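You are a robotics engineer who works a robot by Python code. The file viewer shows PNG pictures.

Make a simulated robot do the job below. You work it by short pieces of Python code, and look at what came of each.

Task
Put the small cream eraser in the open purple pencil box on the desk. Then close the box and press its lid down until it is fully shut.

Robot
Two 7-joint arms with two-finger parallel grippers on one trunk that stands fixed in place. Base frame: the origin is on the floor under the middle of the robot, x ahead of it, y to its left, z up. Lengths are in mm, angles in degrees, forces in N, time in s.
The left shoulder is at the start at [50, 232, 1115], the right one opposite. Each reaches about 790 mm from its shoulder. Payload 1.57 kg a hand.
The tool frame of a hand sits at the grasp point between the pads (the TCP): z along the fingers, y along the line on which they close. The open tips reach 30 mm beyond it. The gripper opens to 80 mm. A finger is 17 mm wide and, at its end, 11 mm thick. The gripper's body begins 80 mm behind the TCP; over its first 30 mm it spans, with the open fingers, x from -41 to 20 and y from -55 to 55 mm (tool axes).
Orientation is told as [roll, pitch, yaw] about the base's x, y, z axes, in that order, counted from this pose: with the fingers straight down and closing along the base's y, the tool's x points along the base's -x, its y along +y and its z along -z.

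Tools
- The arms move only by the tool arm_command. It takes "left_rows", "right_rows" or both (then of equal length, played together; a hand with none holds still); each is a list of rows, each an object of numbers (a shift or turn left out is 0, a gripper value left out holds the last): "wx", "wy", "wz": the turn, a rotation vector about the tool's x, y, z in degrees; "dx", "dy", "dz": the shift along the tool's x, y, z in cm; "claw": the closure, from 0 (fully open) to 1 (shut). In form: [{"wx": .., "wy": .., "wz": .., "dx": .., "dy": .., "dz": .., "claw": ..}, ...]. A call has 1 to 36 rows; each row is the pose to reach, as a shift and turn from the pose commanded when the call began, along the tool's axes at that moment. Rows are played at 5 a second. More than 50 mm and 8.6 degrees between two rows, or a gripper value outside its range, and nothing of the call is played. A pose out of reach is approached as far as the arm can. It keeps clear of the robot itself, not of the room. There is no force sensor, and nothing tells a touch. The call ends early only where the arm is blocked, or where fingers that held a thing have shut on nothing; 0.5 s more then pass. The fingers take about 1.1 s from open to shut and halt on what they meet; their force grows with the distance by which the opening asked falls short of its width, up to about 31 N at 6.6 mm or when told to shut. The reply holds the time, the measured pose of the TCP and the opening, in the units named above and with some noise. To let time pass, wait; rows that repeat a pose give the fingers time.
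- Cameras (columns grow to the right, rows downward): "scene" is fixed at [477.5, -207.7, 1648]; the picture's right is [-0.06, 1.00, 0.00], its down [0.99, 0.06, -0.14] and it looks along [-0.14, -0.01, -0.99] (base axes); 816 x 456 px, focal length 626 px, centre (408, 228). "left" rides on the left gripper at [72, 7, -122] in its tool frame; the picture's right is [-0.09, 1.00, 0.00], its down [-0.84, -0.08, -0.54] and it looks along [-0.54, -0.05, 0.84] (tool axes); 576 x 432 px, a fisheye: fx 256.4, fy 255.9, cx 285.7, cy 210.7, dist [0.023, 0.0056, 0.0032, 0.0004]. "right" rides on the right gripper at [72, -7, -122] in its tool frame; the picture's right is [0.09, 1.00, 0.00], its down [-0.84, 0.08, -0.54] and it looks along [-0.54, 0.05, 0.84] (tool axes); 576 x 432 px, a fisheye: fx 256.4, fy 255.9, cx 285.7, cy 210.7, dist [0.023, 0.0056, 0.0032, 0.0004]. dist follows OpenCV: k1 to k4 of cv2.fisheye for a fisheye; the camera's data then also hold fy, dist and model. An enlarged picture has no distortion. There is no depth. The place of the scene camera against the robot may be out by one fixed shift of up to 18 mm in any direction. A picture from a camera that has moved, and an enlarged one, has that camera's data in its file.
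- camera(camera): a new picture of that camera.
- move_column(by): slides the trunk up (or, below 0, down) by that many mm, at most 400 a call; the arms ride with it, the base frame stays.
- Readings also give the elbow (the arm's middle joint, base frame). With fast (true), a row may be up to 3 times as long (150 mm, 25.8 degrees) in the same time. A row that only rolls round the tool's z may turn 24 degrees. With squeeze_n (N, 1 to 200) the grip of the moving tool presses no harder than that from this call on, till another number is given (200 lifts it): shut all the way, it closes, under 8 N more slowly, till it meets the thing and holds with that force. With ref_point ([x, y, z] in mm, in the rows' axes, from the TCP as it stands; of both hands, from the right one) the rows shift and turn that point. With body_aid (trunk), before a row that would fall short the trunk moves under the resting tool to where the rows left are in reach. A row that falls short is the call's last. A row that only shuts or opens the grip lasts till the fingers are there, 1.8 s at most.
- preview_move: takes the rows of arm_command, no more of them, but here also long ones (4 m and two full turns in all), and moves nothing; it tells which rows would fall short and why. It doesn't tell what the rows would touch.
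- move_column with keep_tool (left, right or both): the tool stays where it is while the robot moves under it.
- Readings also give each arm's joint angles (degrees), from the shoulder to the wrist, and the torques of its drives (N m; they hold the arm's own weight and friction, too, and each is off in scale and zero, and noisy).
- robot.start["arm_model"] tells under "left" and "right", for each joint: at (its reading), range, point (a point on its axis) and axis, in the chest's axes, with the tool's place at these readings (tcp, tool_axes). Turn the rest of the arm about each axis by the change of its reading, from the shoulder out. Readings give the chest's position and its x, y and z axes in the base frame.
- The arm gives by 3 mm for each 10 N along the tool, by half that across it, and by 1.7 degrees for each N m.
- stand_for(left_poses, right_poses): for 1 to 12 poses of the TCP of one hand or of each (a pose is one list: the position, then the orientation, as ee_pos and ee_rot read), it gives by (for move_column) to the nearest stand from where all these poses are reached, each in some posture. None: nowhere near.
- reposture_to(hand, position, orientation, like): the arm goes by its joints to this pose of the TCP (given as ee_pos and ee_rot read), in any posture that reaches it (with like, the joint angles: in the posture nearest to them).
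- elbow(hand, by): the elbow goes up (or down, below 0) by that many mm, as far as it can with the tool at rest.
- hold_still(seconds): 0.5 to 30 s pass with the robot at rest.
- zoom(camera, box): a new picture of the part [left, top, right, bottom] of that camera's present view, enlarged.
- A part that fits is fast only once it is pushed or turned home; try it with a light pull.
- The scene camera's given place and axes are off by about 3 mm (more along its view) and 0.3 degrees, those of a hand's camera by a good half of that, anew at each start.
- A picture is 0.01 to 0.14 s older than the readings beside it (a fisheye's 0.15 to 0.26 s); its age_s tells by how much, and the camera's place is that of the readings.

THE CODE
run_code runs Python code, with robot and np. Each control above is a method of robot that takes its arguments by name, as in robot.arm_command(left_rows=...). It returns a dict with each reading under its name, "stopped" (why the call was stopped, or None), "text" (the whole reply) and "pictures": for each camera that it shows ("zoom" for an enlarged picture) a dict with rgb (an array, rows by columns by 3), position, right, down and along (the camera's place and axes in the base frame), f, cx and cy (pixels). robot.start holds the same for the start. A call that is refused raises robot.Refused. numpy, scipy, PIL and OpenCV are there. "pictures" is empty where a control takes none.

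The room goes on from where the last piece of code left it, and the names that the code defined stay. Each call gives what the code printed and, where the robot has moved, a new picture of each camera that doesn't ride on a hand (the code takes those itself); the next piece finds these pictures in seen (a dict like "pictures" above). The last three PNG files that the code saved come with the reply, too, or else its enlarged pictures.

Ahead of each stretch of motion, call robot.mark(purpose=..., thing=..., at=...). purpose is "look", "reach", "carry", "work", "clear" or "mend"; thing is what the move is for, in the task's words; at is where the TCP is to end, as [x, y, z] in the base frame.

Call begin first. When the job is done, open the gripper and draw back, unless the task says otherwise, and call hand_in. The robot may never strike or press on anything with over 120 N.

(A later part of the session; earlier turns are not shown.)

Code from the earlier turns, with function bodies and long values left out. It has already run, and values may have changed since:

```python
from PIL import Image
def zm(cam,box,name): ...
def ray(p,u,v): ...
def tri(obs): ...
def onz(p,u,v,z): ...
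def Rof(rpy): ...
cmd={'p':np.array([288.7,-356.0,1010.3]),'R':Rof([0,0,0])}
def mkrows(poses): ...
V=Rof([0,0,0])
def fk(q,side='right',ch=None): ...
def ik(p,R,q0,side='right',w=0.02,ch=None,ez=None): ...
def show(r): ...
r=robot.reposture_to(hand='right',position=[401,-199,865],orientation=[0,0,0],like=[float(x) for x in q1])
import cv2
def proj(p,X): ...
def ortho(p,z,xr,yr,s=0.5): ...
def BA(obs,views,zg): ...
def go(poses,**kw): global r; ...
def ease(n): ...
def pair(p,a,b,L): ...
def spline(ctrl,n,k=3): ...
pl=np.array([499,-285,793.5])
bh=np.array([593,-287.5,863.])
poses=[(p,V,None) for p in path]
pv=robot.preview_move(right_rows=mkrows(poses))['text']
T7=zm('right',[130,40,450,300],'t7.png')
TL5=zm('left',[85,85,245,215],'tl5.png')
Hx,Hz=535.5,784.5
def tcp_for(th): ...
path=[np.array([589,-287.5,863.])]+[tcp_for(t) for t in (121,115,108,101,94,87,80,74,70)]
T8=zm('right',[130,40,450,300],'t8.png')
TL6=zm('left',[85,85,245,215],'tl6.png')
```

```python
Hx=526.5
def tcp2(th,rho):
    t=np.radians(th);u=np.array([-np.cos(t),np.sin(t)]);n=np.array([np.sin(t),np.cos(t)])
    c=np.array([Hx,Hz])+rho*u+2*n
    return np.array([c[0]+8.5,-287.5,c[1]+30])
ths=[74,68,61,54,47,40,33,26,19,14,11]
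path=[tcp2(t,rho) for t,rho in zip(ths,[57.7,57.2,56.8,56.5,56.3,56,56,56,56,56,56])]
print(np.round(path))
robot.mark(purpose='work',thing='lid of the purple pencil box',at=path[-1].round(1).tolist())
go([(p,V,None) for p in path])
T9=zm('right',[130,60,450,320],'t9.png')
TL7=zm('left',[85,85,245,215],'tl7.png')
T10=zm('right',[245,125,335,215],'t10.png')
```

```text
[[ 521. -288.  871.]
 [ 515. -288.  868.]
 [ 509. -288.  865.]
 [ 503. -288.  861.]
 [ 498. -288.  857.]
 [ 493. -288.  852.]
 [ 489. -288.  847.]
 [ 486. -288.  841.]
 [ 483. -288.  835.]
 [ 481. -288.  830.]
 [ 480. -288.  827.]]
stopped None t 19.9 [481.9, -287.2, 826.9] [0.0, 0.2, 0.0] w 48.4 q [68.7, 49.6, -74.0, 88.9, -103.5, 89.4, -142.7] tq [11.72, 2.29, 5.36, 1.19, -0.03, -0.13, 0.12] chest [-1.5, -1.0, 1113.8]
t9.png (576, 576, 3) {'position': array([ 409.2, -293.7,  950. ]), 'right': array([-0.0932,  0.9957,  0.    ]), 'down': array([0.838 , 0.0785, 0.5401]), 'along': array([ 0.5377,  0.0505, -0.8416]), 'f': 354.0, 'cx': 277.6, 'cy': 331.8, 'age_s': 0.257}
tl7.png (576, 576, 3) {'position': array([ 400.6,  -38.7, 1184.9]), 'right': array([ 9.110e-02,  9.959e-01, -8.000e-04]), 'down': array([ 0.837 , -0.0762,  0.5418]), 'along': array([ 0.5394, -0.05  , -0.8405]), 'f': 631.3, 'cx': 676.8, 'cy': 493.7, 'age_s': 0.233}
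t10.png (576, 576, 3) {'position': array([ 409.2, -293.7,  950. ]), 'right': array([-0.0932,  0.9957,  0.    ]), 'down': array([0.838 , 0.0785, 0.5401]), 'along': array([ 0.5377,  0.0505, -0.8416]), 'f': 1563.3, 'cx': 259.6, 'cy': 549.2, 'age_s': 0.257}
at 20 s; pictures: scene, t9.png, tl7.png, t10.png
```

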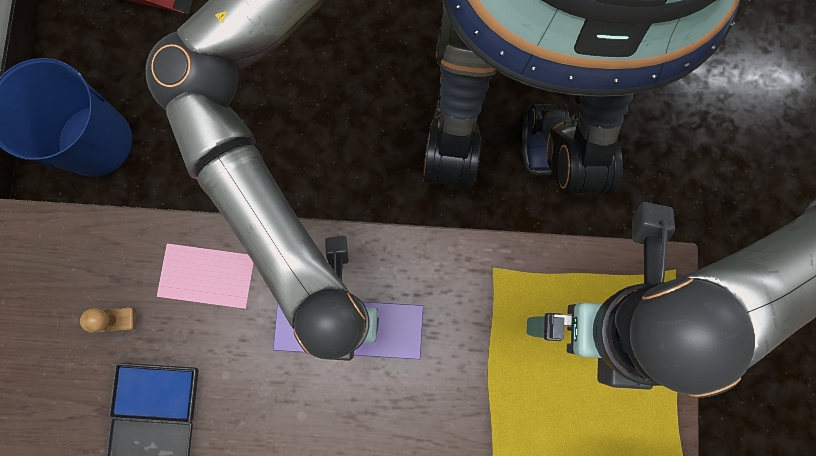

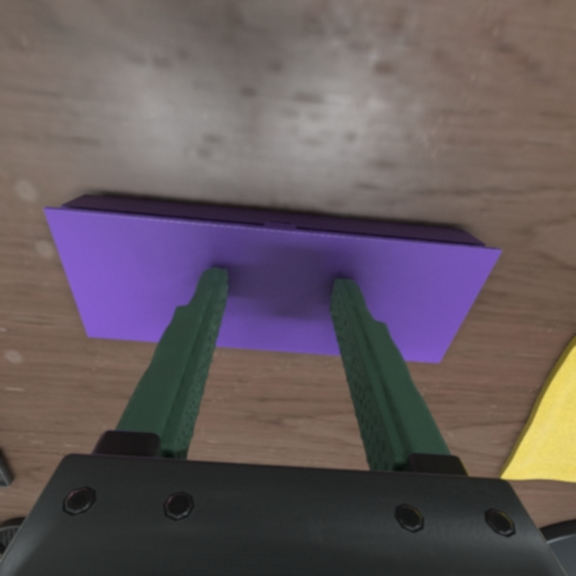

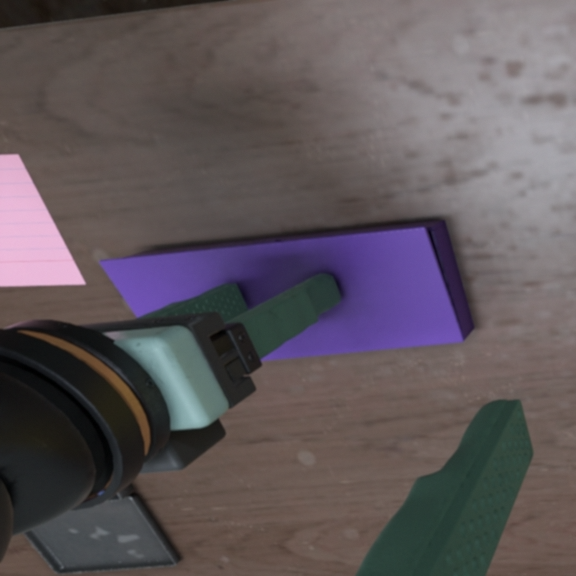

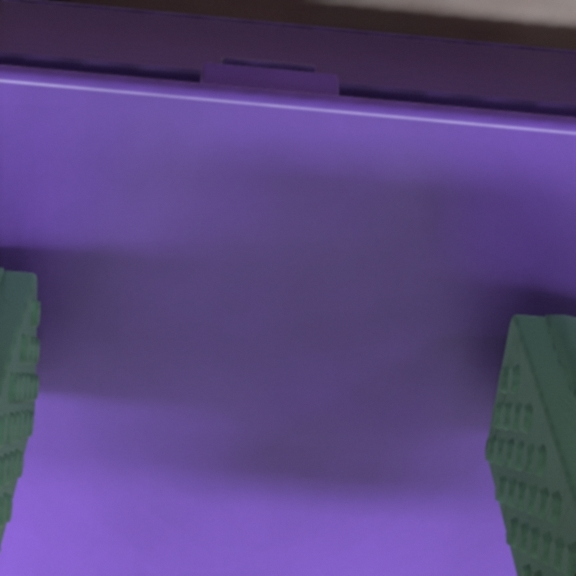

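```python
pr=np.array([478.5,-287.5,811.])
robot.mark(purpose='work',thing='lid of the purple pencil box',at=pr.tolist())
p0=cmd['p'].copy();tq0=np.array(r['right_joint torques'])
go([(p0+(pr-p0)*s,V,None) for s in (0.2,0.42,0.62,0.78,0.9,1.0)])
def force(r,tq0):
    q=np.array(r['right_joint angles']);J=np.array([(fk(q+np.eye(7)[i]*0.01)[0]-fk(q)[0])/1000/np.radians(0.01) for i in range(7)])
    return np.linalg.lstsq(J,np.array(r['right_joint torques'])-tq0,rcond=None)[0].round(1)
print(force(r,tq0))
T11=zm('right',[130,60,450,320],'t11.png')
TL8=zm('left',[165,100,229,164],'tl8.png')
T12=zm('right',[245,125,335,215],'t12.png')
```

```text
stopped None t 21.3 [479.4, -287.2, 816.0] [0.0, 0.0, 0.1] w 48.4 q [67.5, 49.7, -74.3, 88.6, -104.2, 87.9, -142.9] tq [6.84, 1.14, 3.3, -0.36, -0.34, -0.84, 0.03] chest [-1.0, 0.4, 1114.8]
[  5.    1.  -13.7]
t11.png (576, 576, 3) {'position': array([ 407.8, -293.9,  939. ]), 'right': array([-9.350e-02,  9.956e-01,  4.000e-04]), 'down': array([0.8363, 0.0783, 0.5427]), 'along': array([ 0.5403,  0.0511, -0.8399]), 'f': 354.0, 'cx': 277.6, 'cy': 331.8, 'age_s': 0.251}
tl8.png (576, 576, 3) {'position': array([ 398.9,  -37.5, 1184.8]), 'right': array([ 9.080e-02,  9.958e-01, -1.000e-04]), 'down': array([ 0.836 , -0.0762,  0.5434]), 'along': array([ 0.5412, -0.0495, -0.8395]), 'f': 1840.8, 'cx': 994.0, 'cy': 916.8, 'age_s': 0.226}
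t12.png (576, 576, 3) {'position': array([ 407.8, -293.9,  939. ]), 'right': array([-9.350e-02,  9.956e-01,  4.000e-04]), 'down': array([0.8363, 0.0783, 0.5427]), 'along': array([ 0.5403,  0.0511, -0.8399]), 'f': 1563.3, 'cx': 259.6, 'cy': 549.2, 'age_s': 0.251}
at 21 s; pictures: scene, t11.png, tl8.png, t12.png
```

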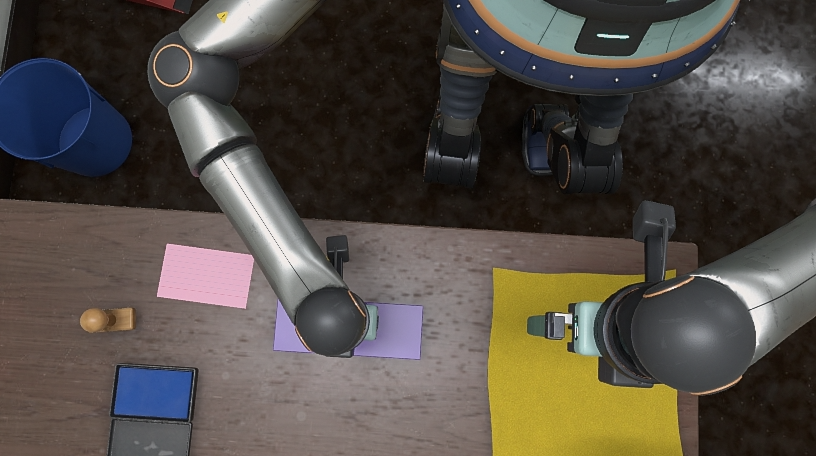

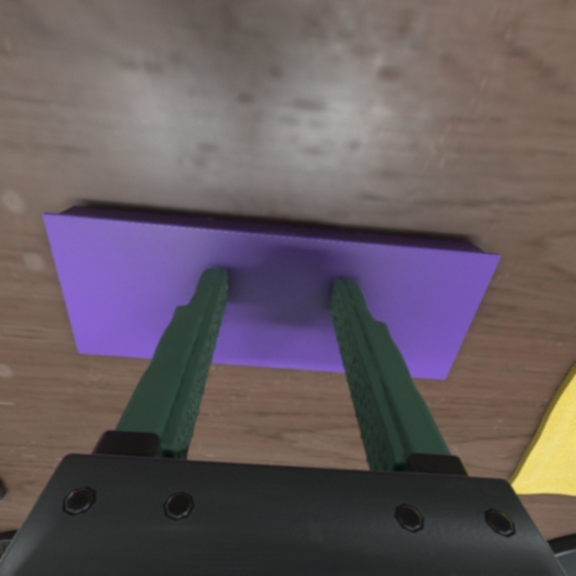

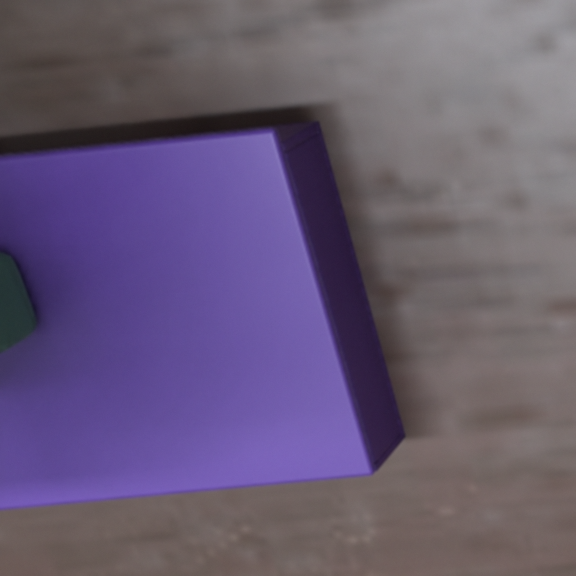

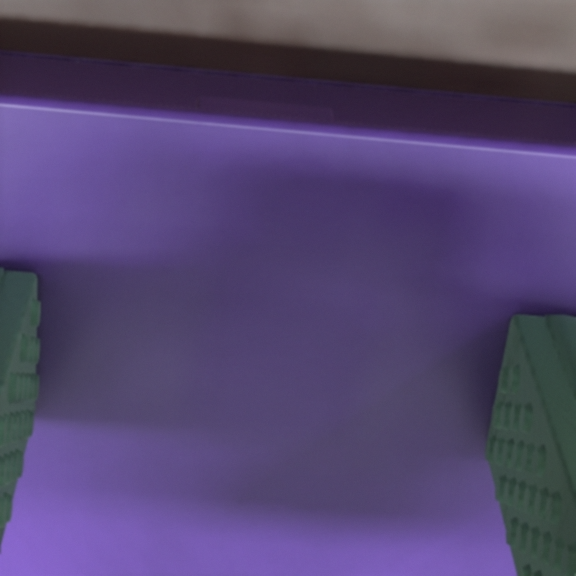

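```python
def stack(cam,box,name,n=4,gain=2.5):
    ps=[robot.zoom(camera=cam,box=box)['pictures']['zoom'] for _ in range(n)]
    m=np.mean([p['rgb'].astype(float) for p in ps],0)
    im=Image.fromarray(np.clip(m*gain,0,255).astype('u1'));im.resize((im.width*2,im.height*2),Image.BICUBIC).save(name)
    return ps[-1]
A=stack('left',[180,110,220,156],'seam.png')
B=stack('right',[385,140,445,200],'corner.png')
Cc=stack('right',[255,130,325,175],'tab.png')
```

```text
at 21 s; pictures: seam.png, corner.png, tab.png
```

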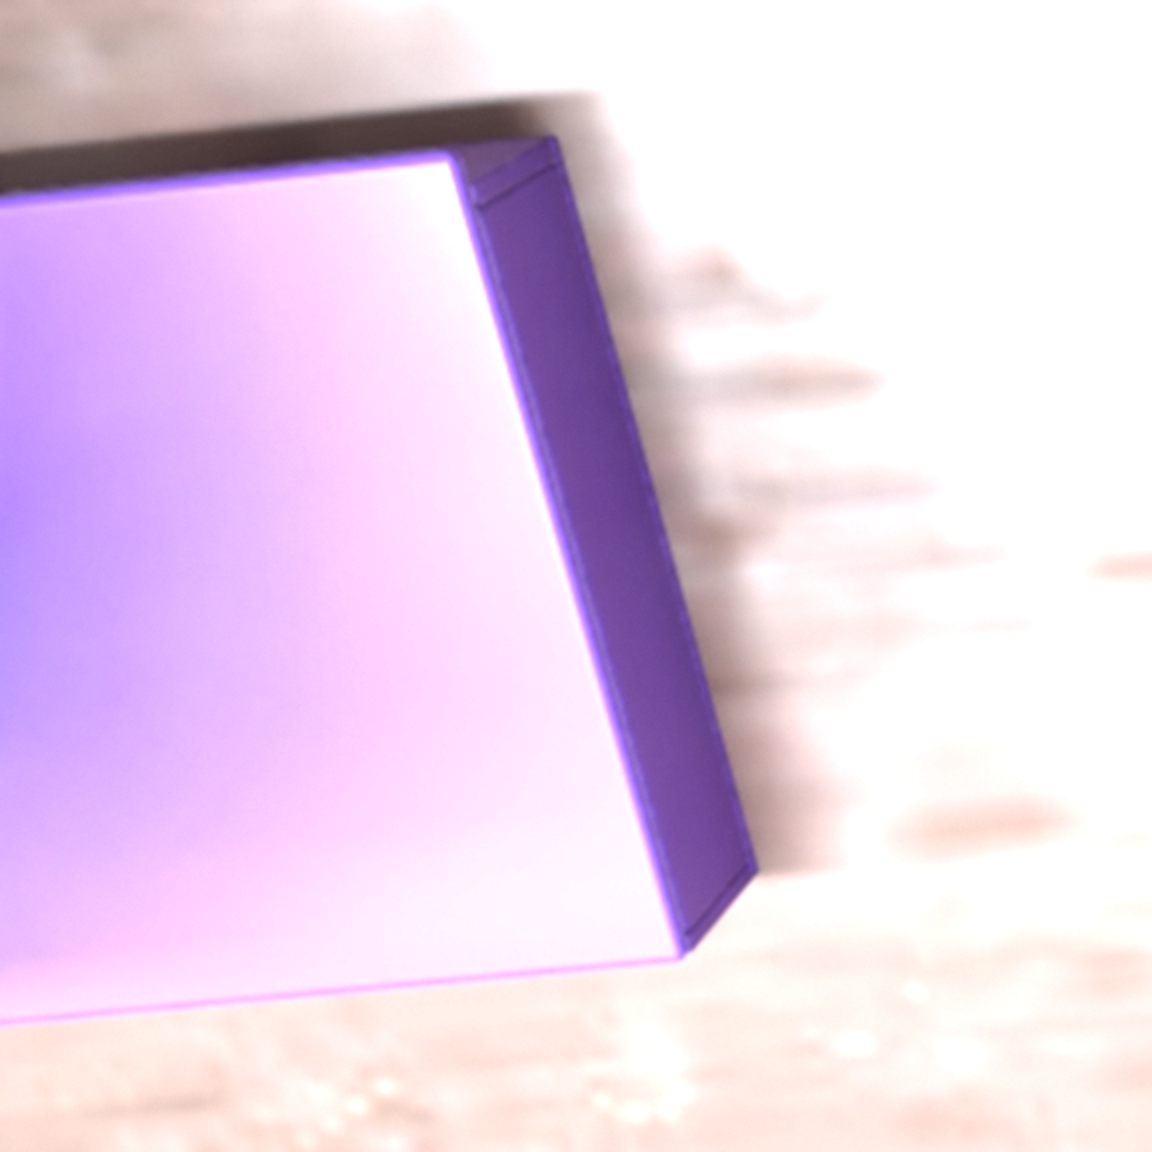

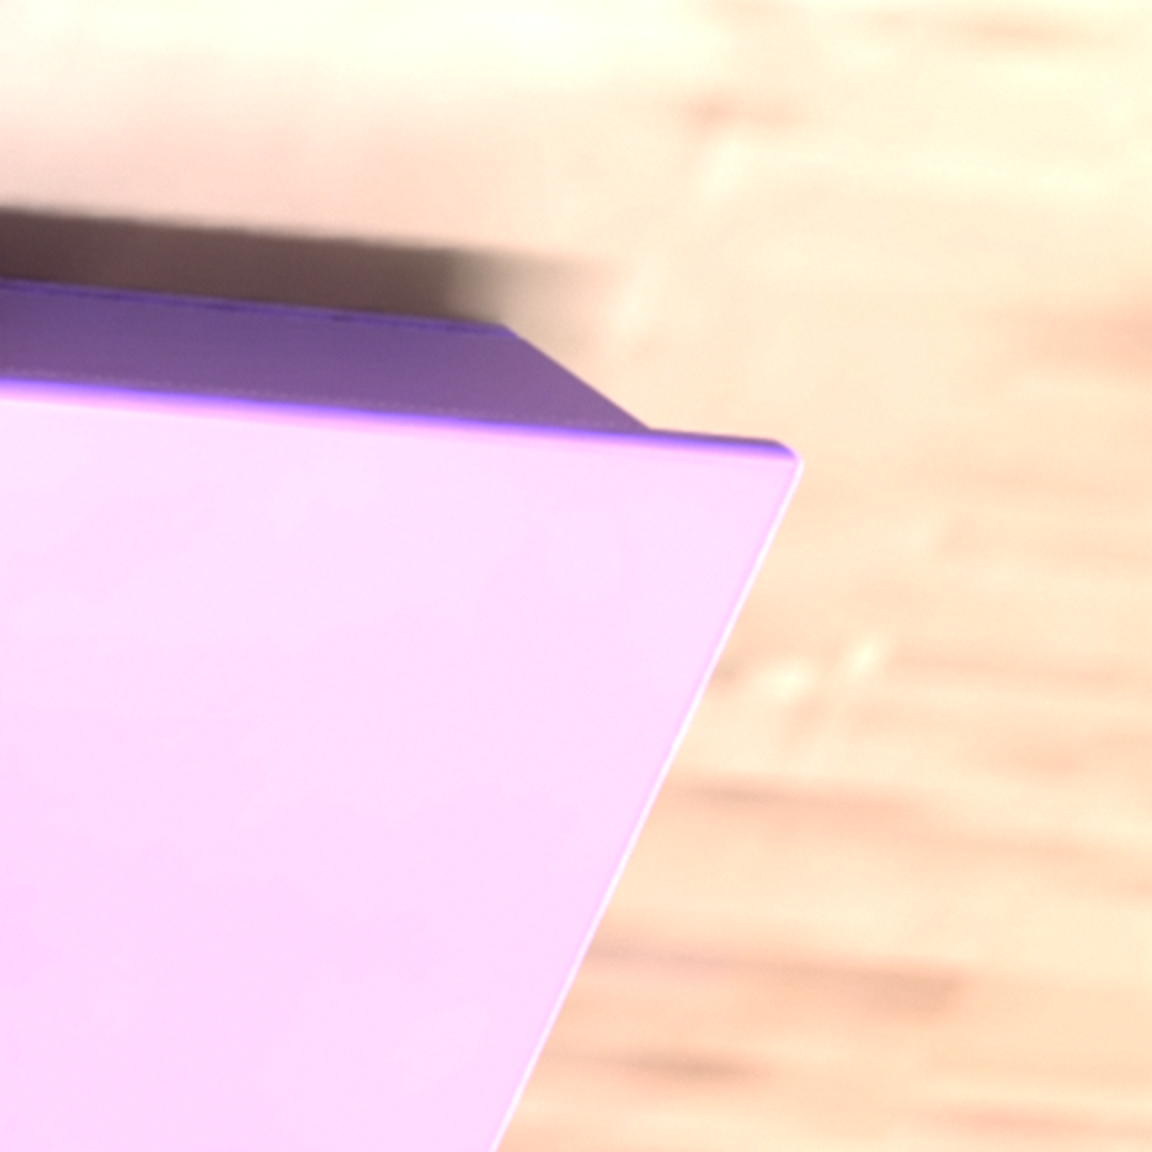

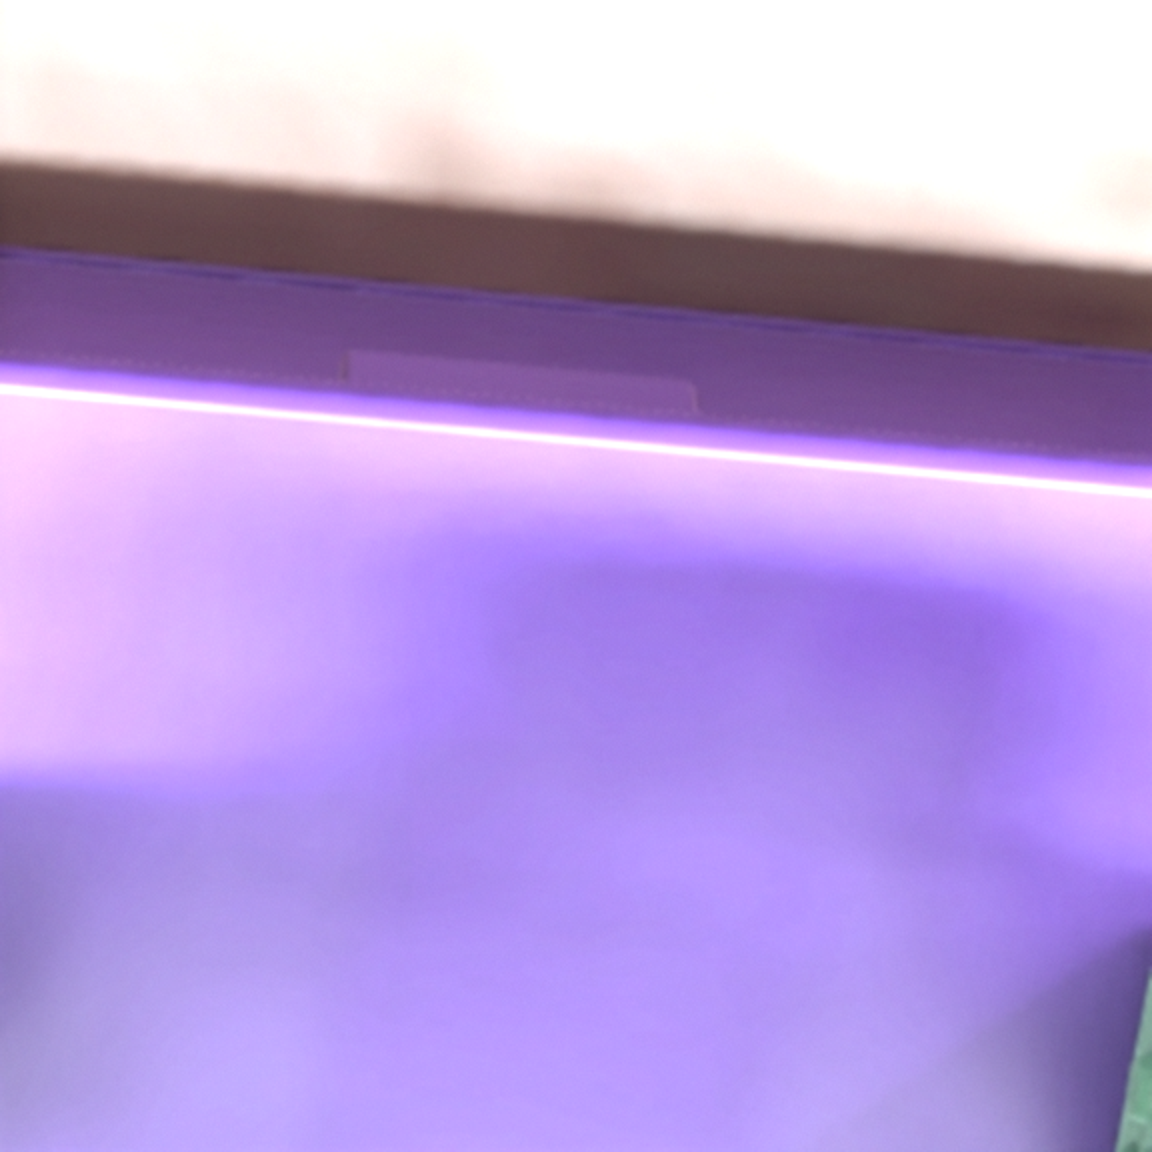

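```python
end=np.array([380,-287.5,895.])
path=spline([pr,pr+[0,0,45],[445,-287.5,885],end],10)
robot.mark(purpose='clear',thing='purple pencil box',at=end.tolist())
cl=[None,None,None,0.3,0.2,0.1,0,0,0,0]
go([(p,V,c) for p,c in zip(path,cl)])
F1=zm('right',[165,130,415,280],'f1.png')
A2=stack('left',[180,110,220,156],'seam2.png')
Cc2=stack('right',[255,165,325,220],'tab2.png',gain=2)
```

```text
stopped None t 23.6 [380.1, -286.6, 895.5] [-0.1, -0.3, 0.1] w 79.5 q [70.5, 65.5, -69.0, 117.7, -95.9, 96.4, -129.6] tq [8.43, 2.44, 5.24, 0.08, 0.16, -0.05, 0.02] chest [0.8, -0.6, 1113.9]
f1.png (576, 576, 3) {'position': array([ 307.6, -293.2, 1018.3]), 'right': array([-0.0928,  0.9957, -0.0027]), 'down': array([0.8349, 0.0793, 0.5447]), 'along': array([ 0.5425,  0.0483, -0.8387]), 'f': 528.1, 'cx': 276.2, 'cy': 301.8, 'age_s': 0.241}
at 24 s; pictures: scene, f1.png, seam2.png, tab2.png
```

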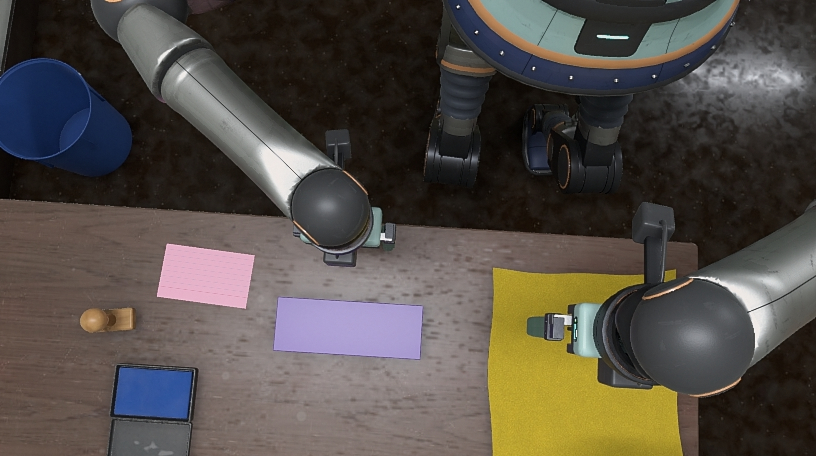

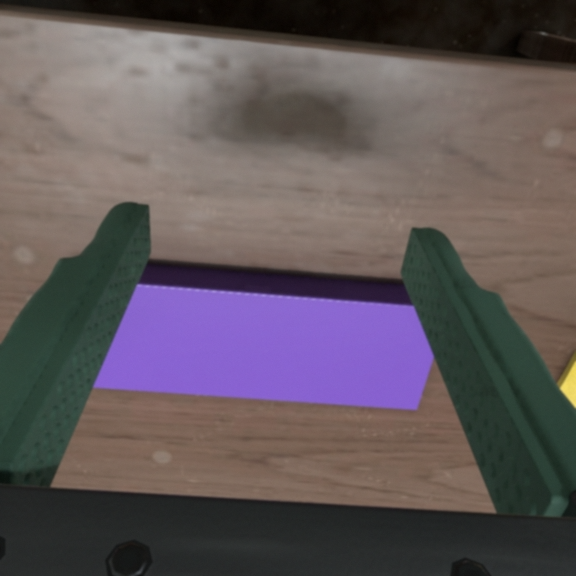

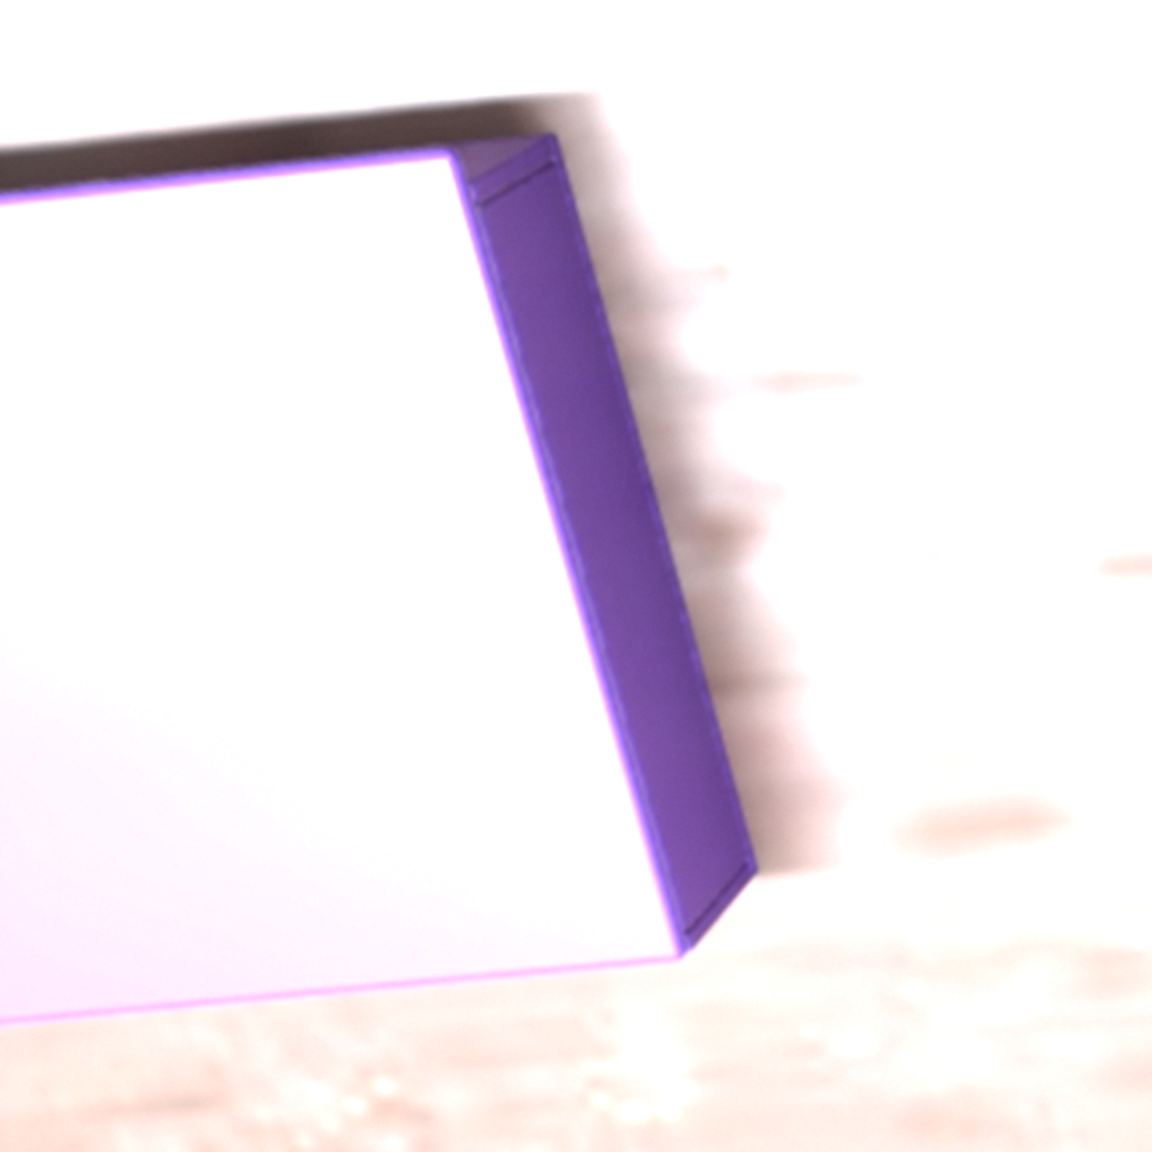

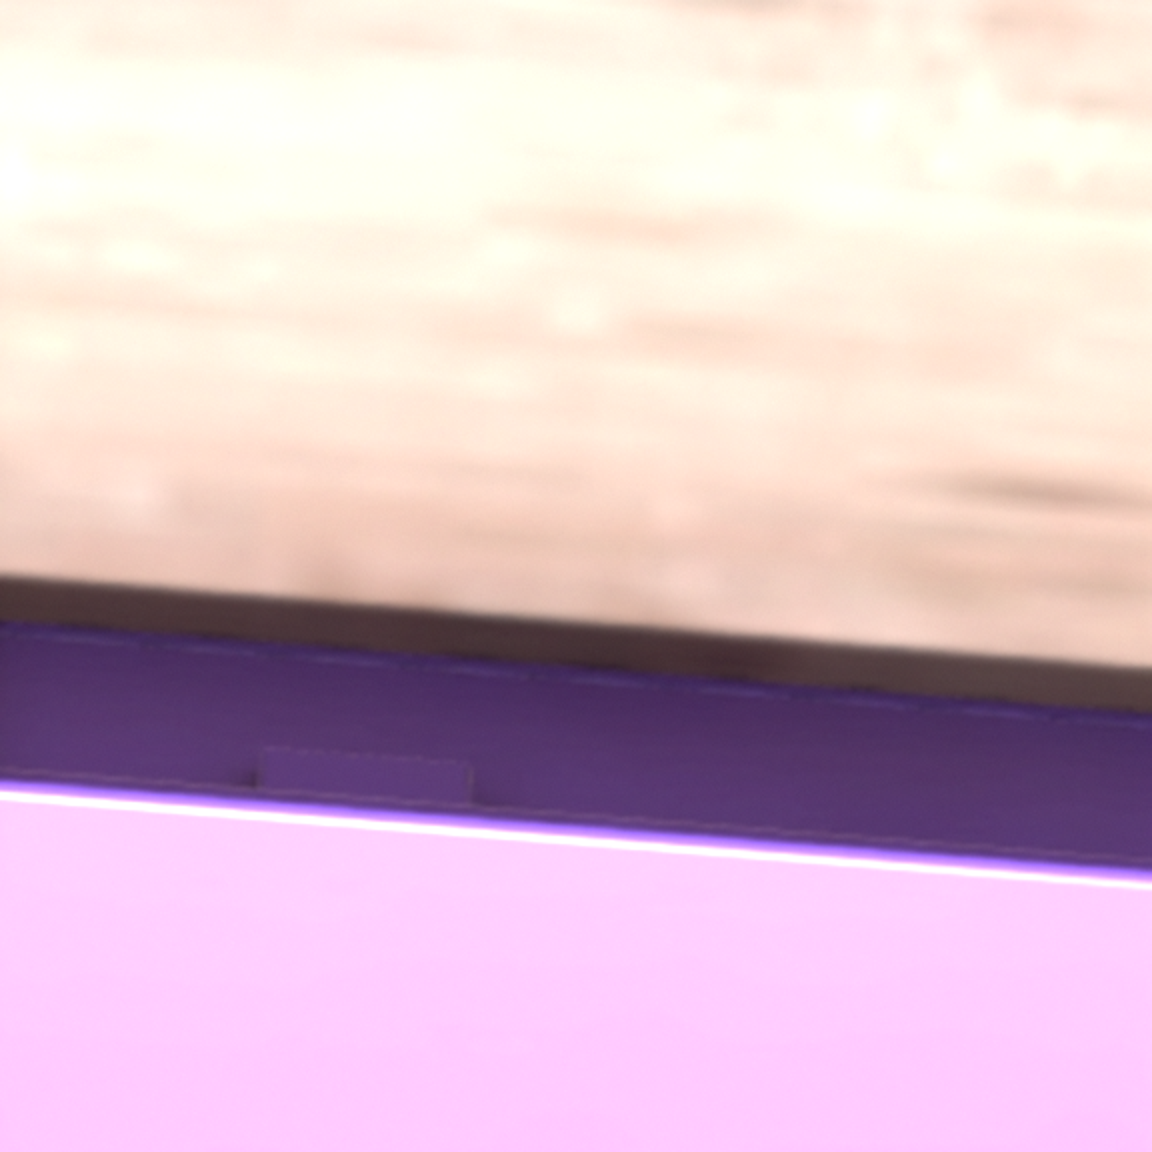

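```python
m=np.mean([robot.zoom(camera='left',box=[180,110,220,156])['pictures']['zoom']['rgb'].astype(float) for _ in range(4)],0).mean(2)
top=[];bot=[]
for v in range(110,420,10):
    ut=225+(v-78)*(340-225)/(478-78);ub=278+(v-68)*(379-278)/(434-68)
    gr=np.gradient(m[v])
    for u,sg,L,z in ((ut,-1,top,785.7),(ub,1,bot,761.)):
        us=np.arange(int(u)-5,int(u)+7);w=np.clip(sg*gr[us],0,None)**3
        o,d=ray(A2,(us*w).sum()/w.sum(),v);L.append(o+d*(z-o[2])/d[2])
top=np.array(top);bot=np.array(bot)
a=np.polyfit(top[:,0],top[:,1],1);b=np.polyfit(bot[:,0],bot[:,1],1)
print(a,b,'lid angle deg',np.degrees((a[0]-b[0])/(151/399)))
```

```text
[ 7.77769093e-03 -1.93399510e+02] [ 4.27001749e-03 -1.90569795e+02] lid angle deg 0.531052840184946
at 24 s; pictures: 089_zoom.png, 090_zoom.png, 091_zoom.png
```

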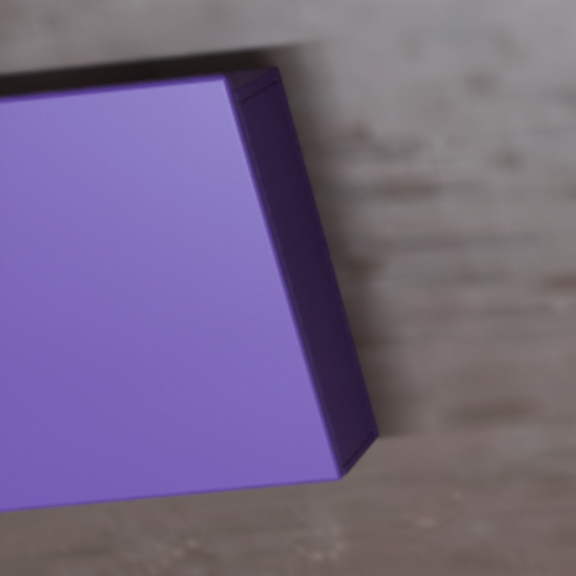

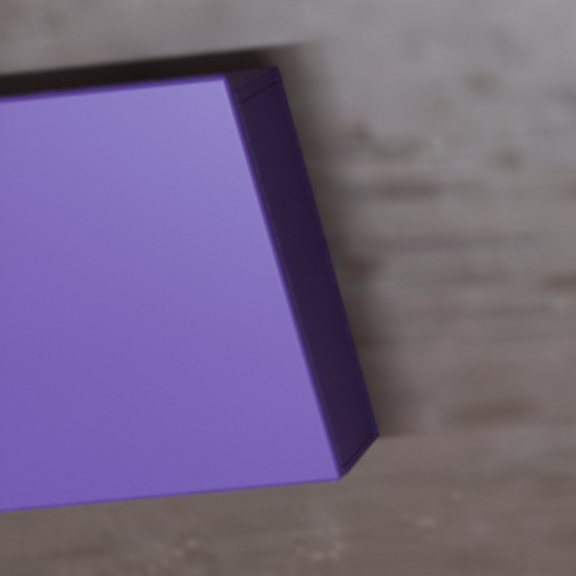

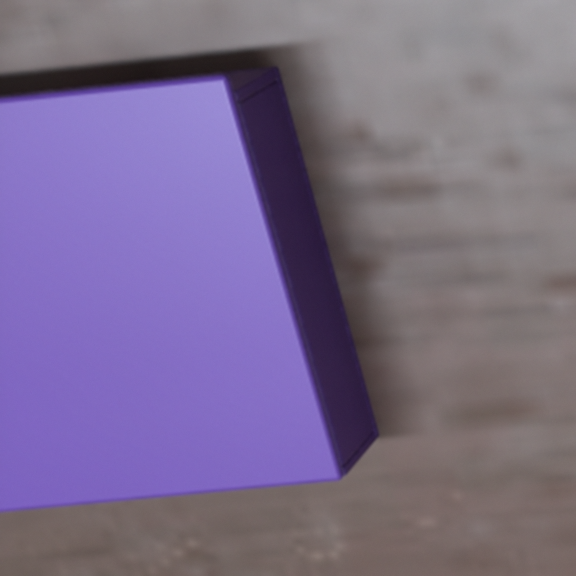

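```python
ps=[robot.zoom(camera='left',box=[180,110,220,156])['pictures']['zoom'] for _ in range(8)]
mm=np.mean([p['rgb'].astype('f4') for p in ps],0)
xs=np.arange(448,530,0.08);zs=np.arange(792,756,-0.06);X,Zz=np.meshgrid(xs,zs)
u,v=proj(A2,np.stack([X,np.polyval(b,X),Zz],-1))
st=cv2.remap(mm,u.astype('f4'),v.astype('f4'),cv2.INTER_CUBIC)
Image.fromarray(np.clip((st-10)*3,0,255).astype('u1')).save('strip.png')
```

```text
at 24 s; pictures: strip.png
```

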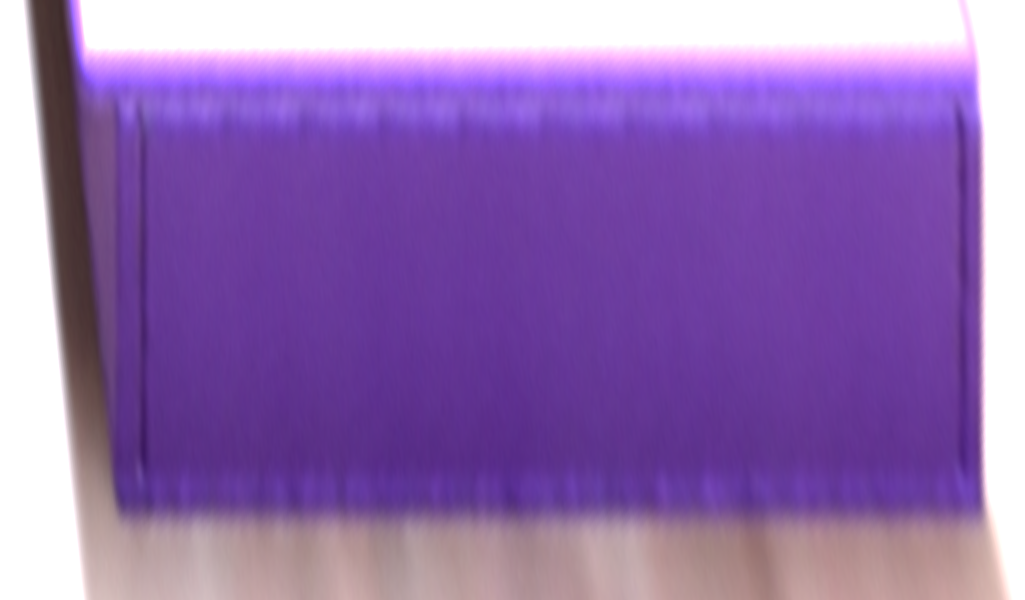

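Request:
hand_in()

```text
Handed in.
```

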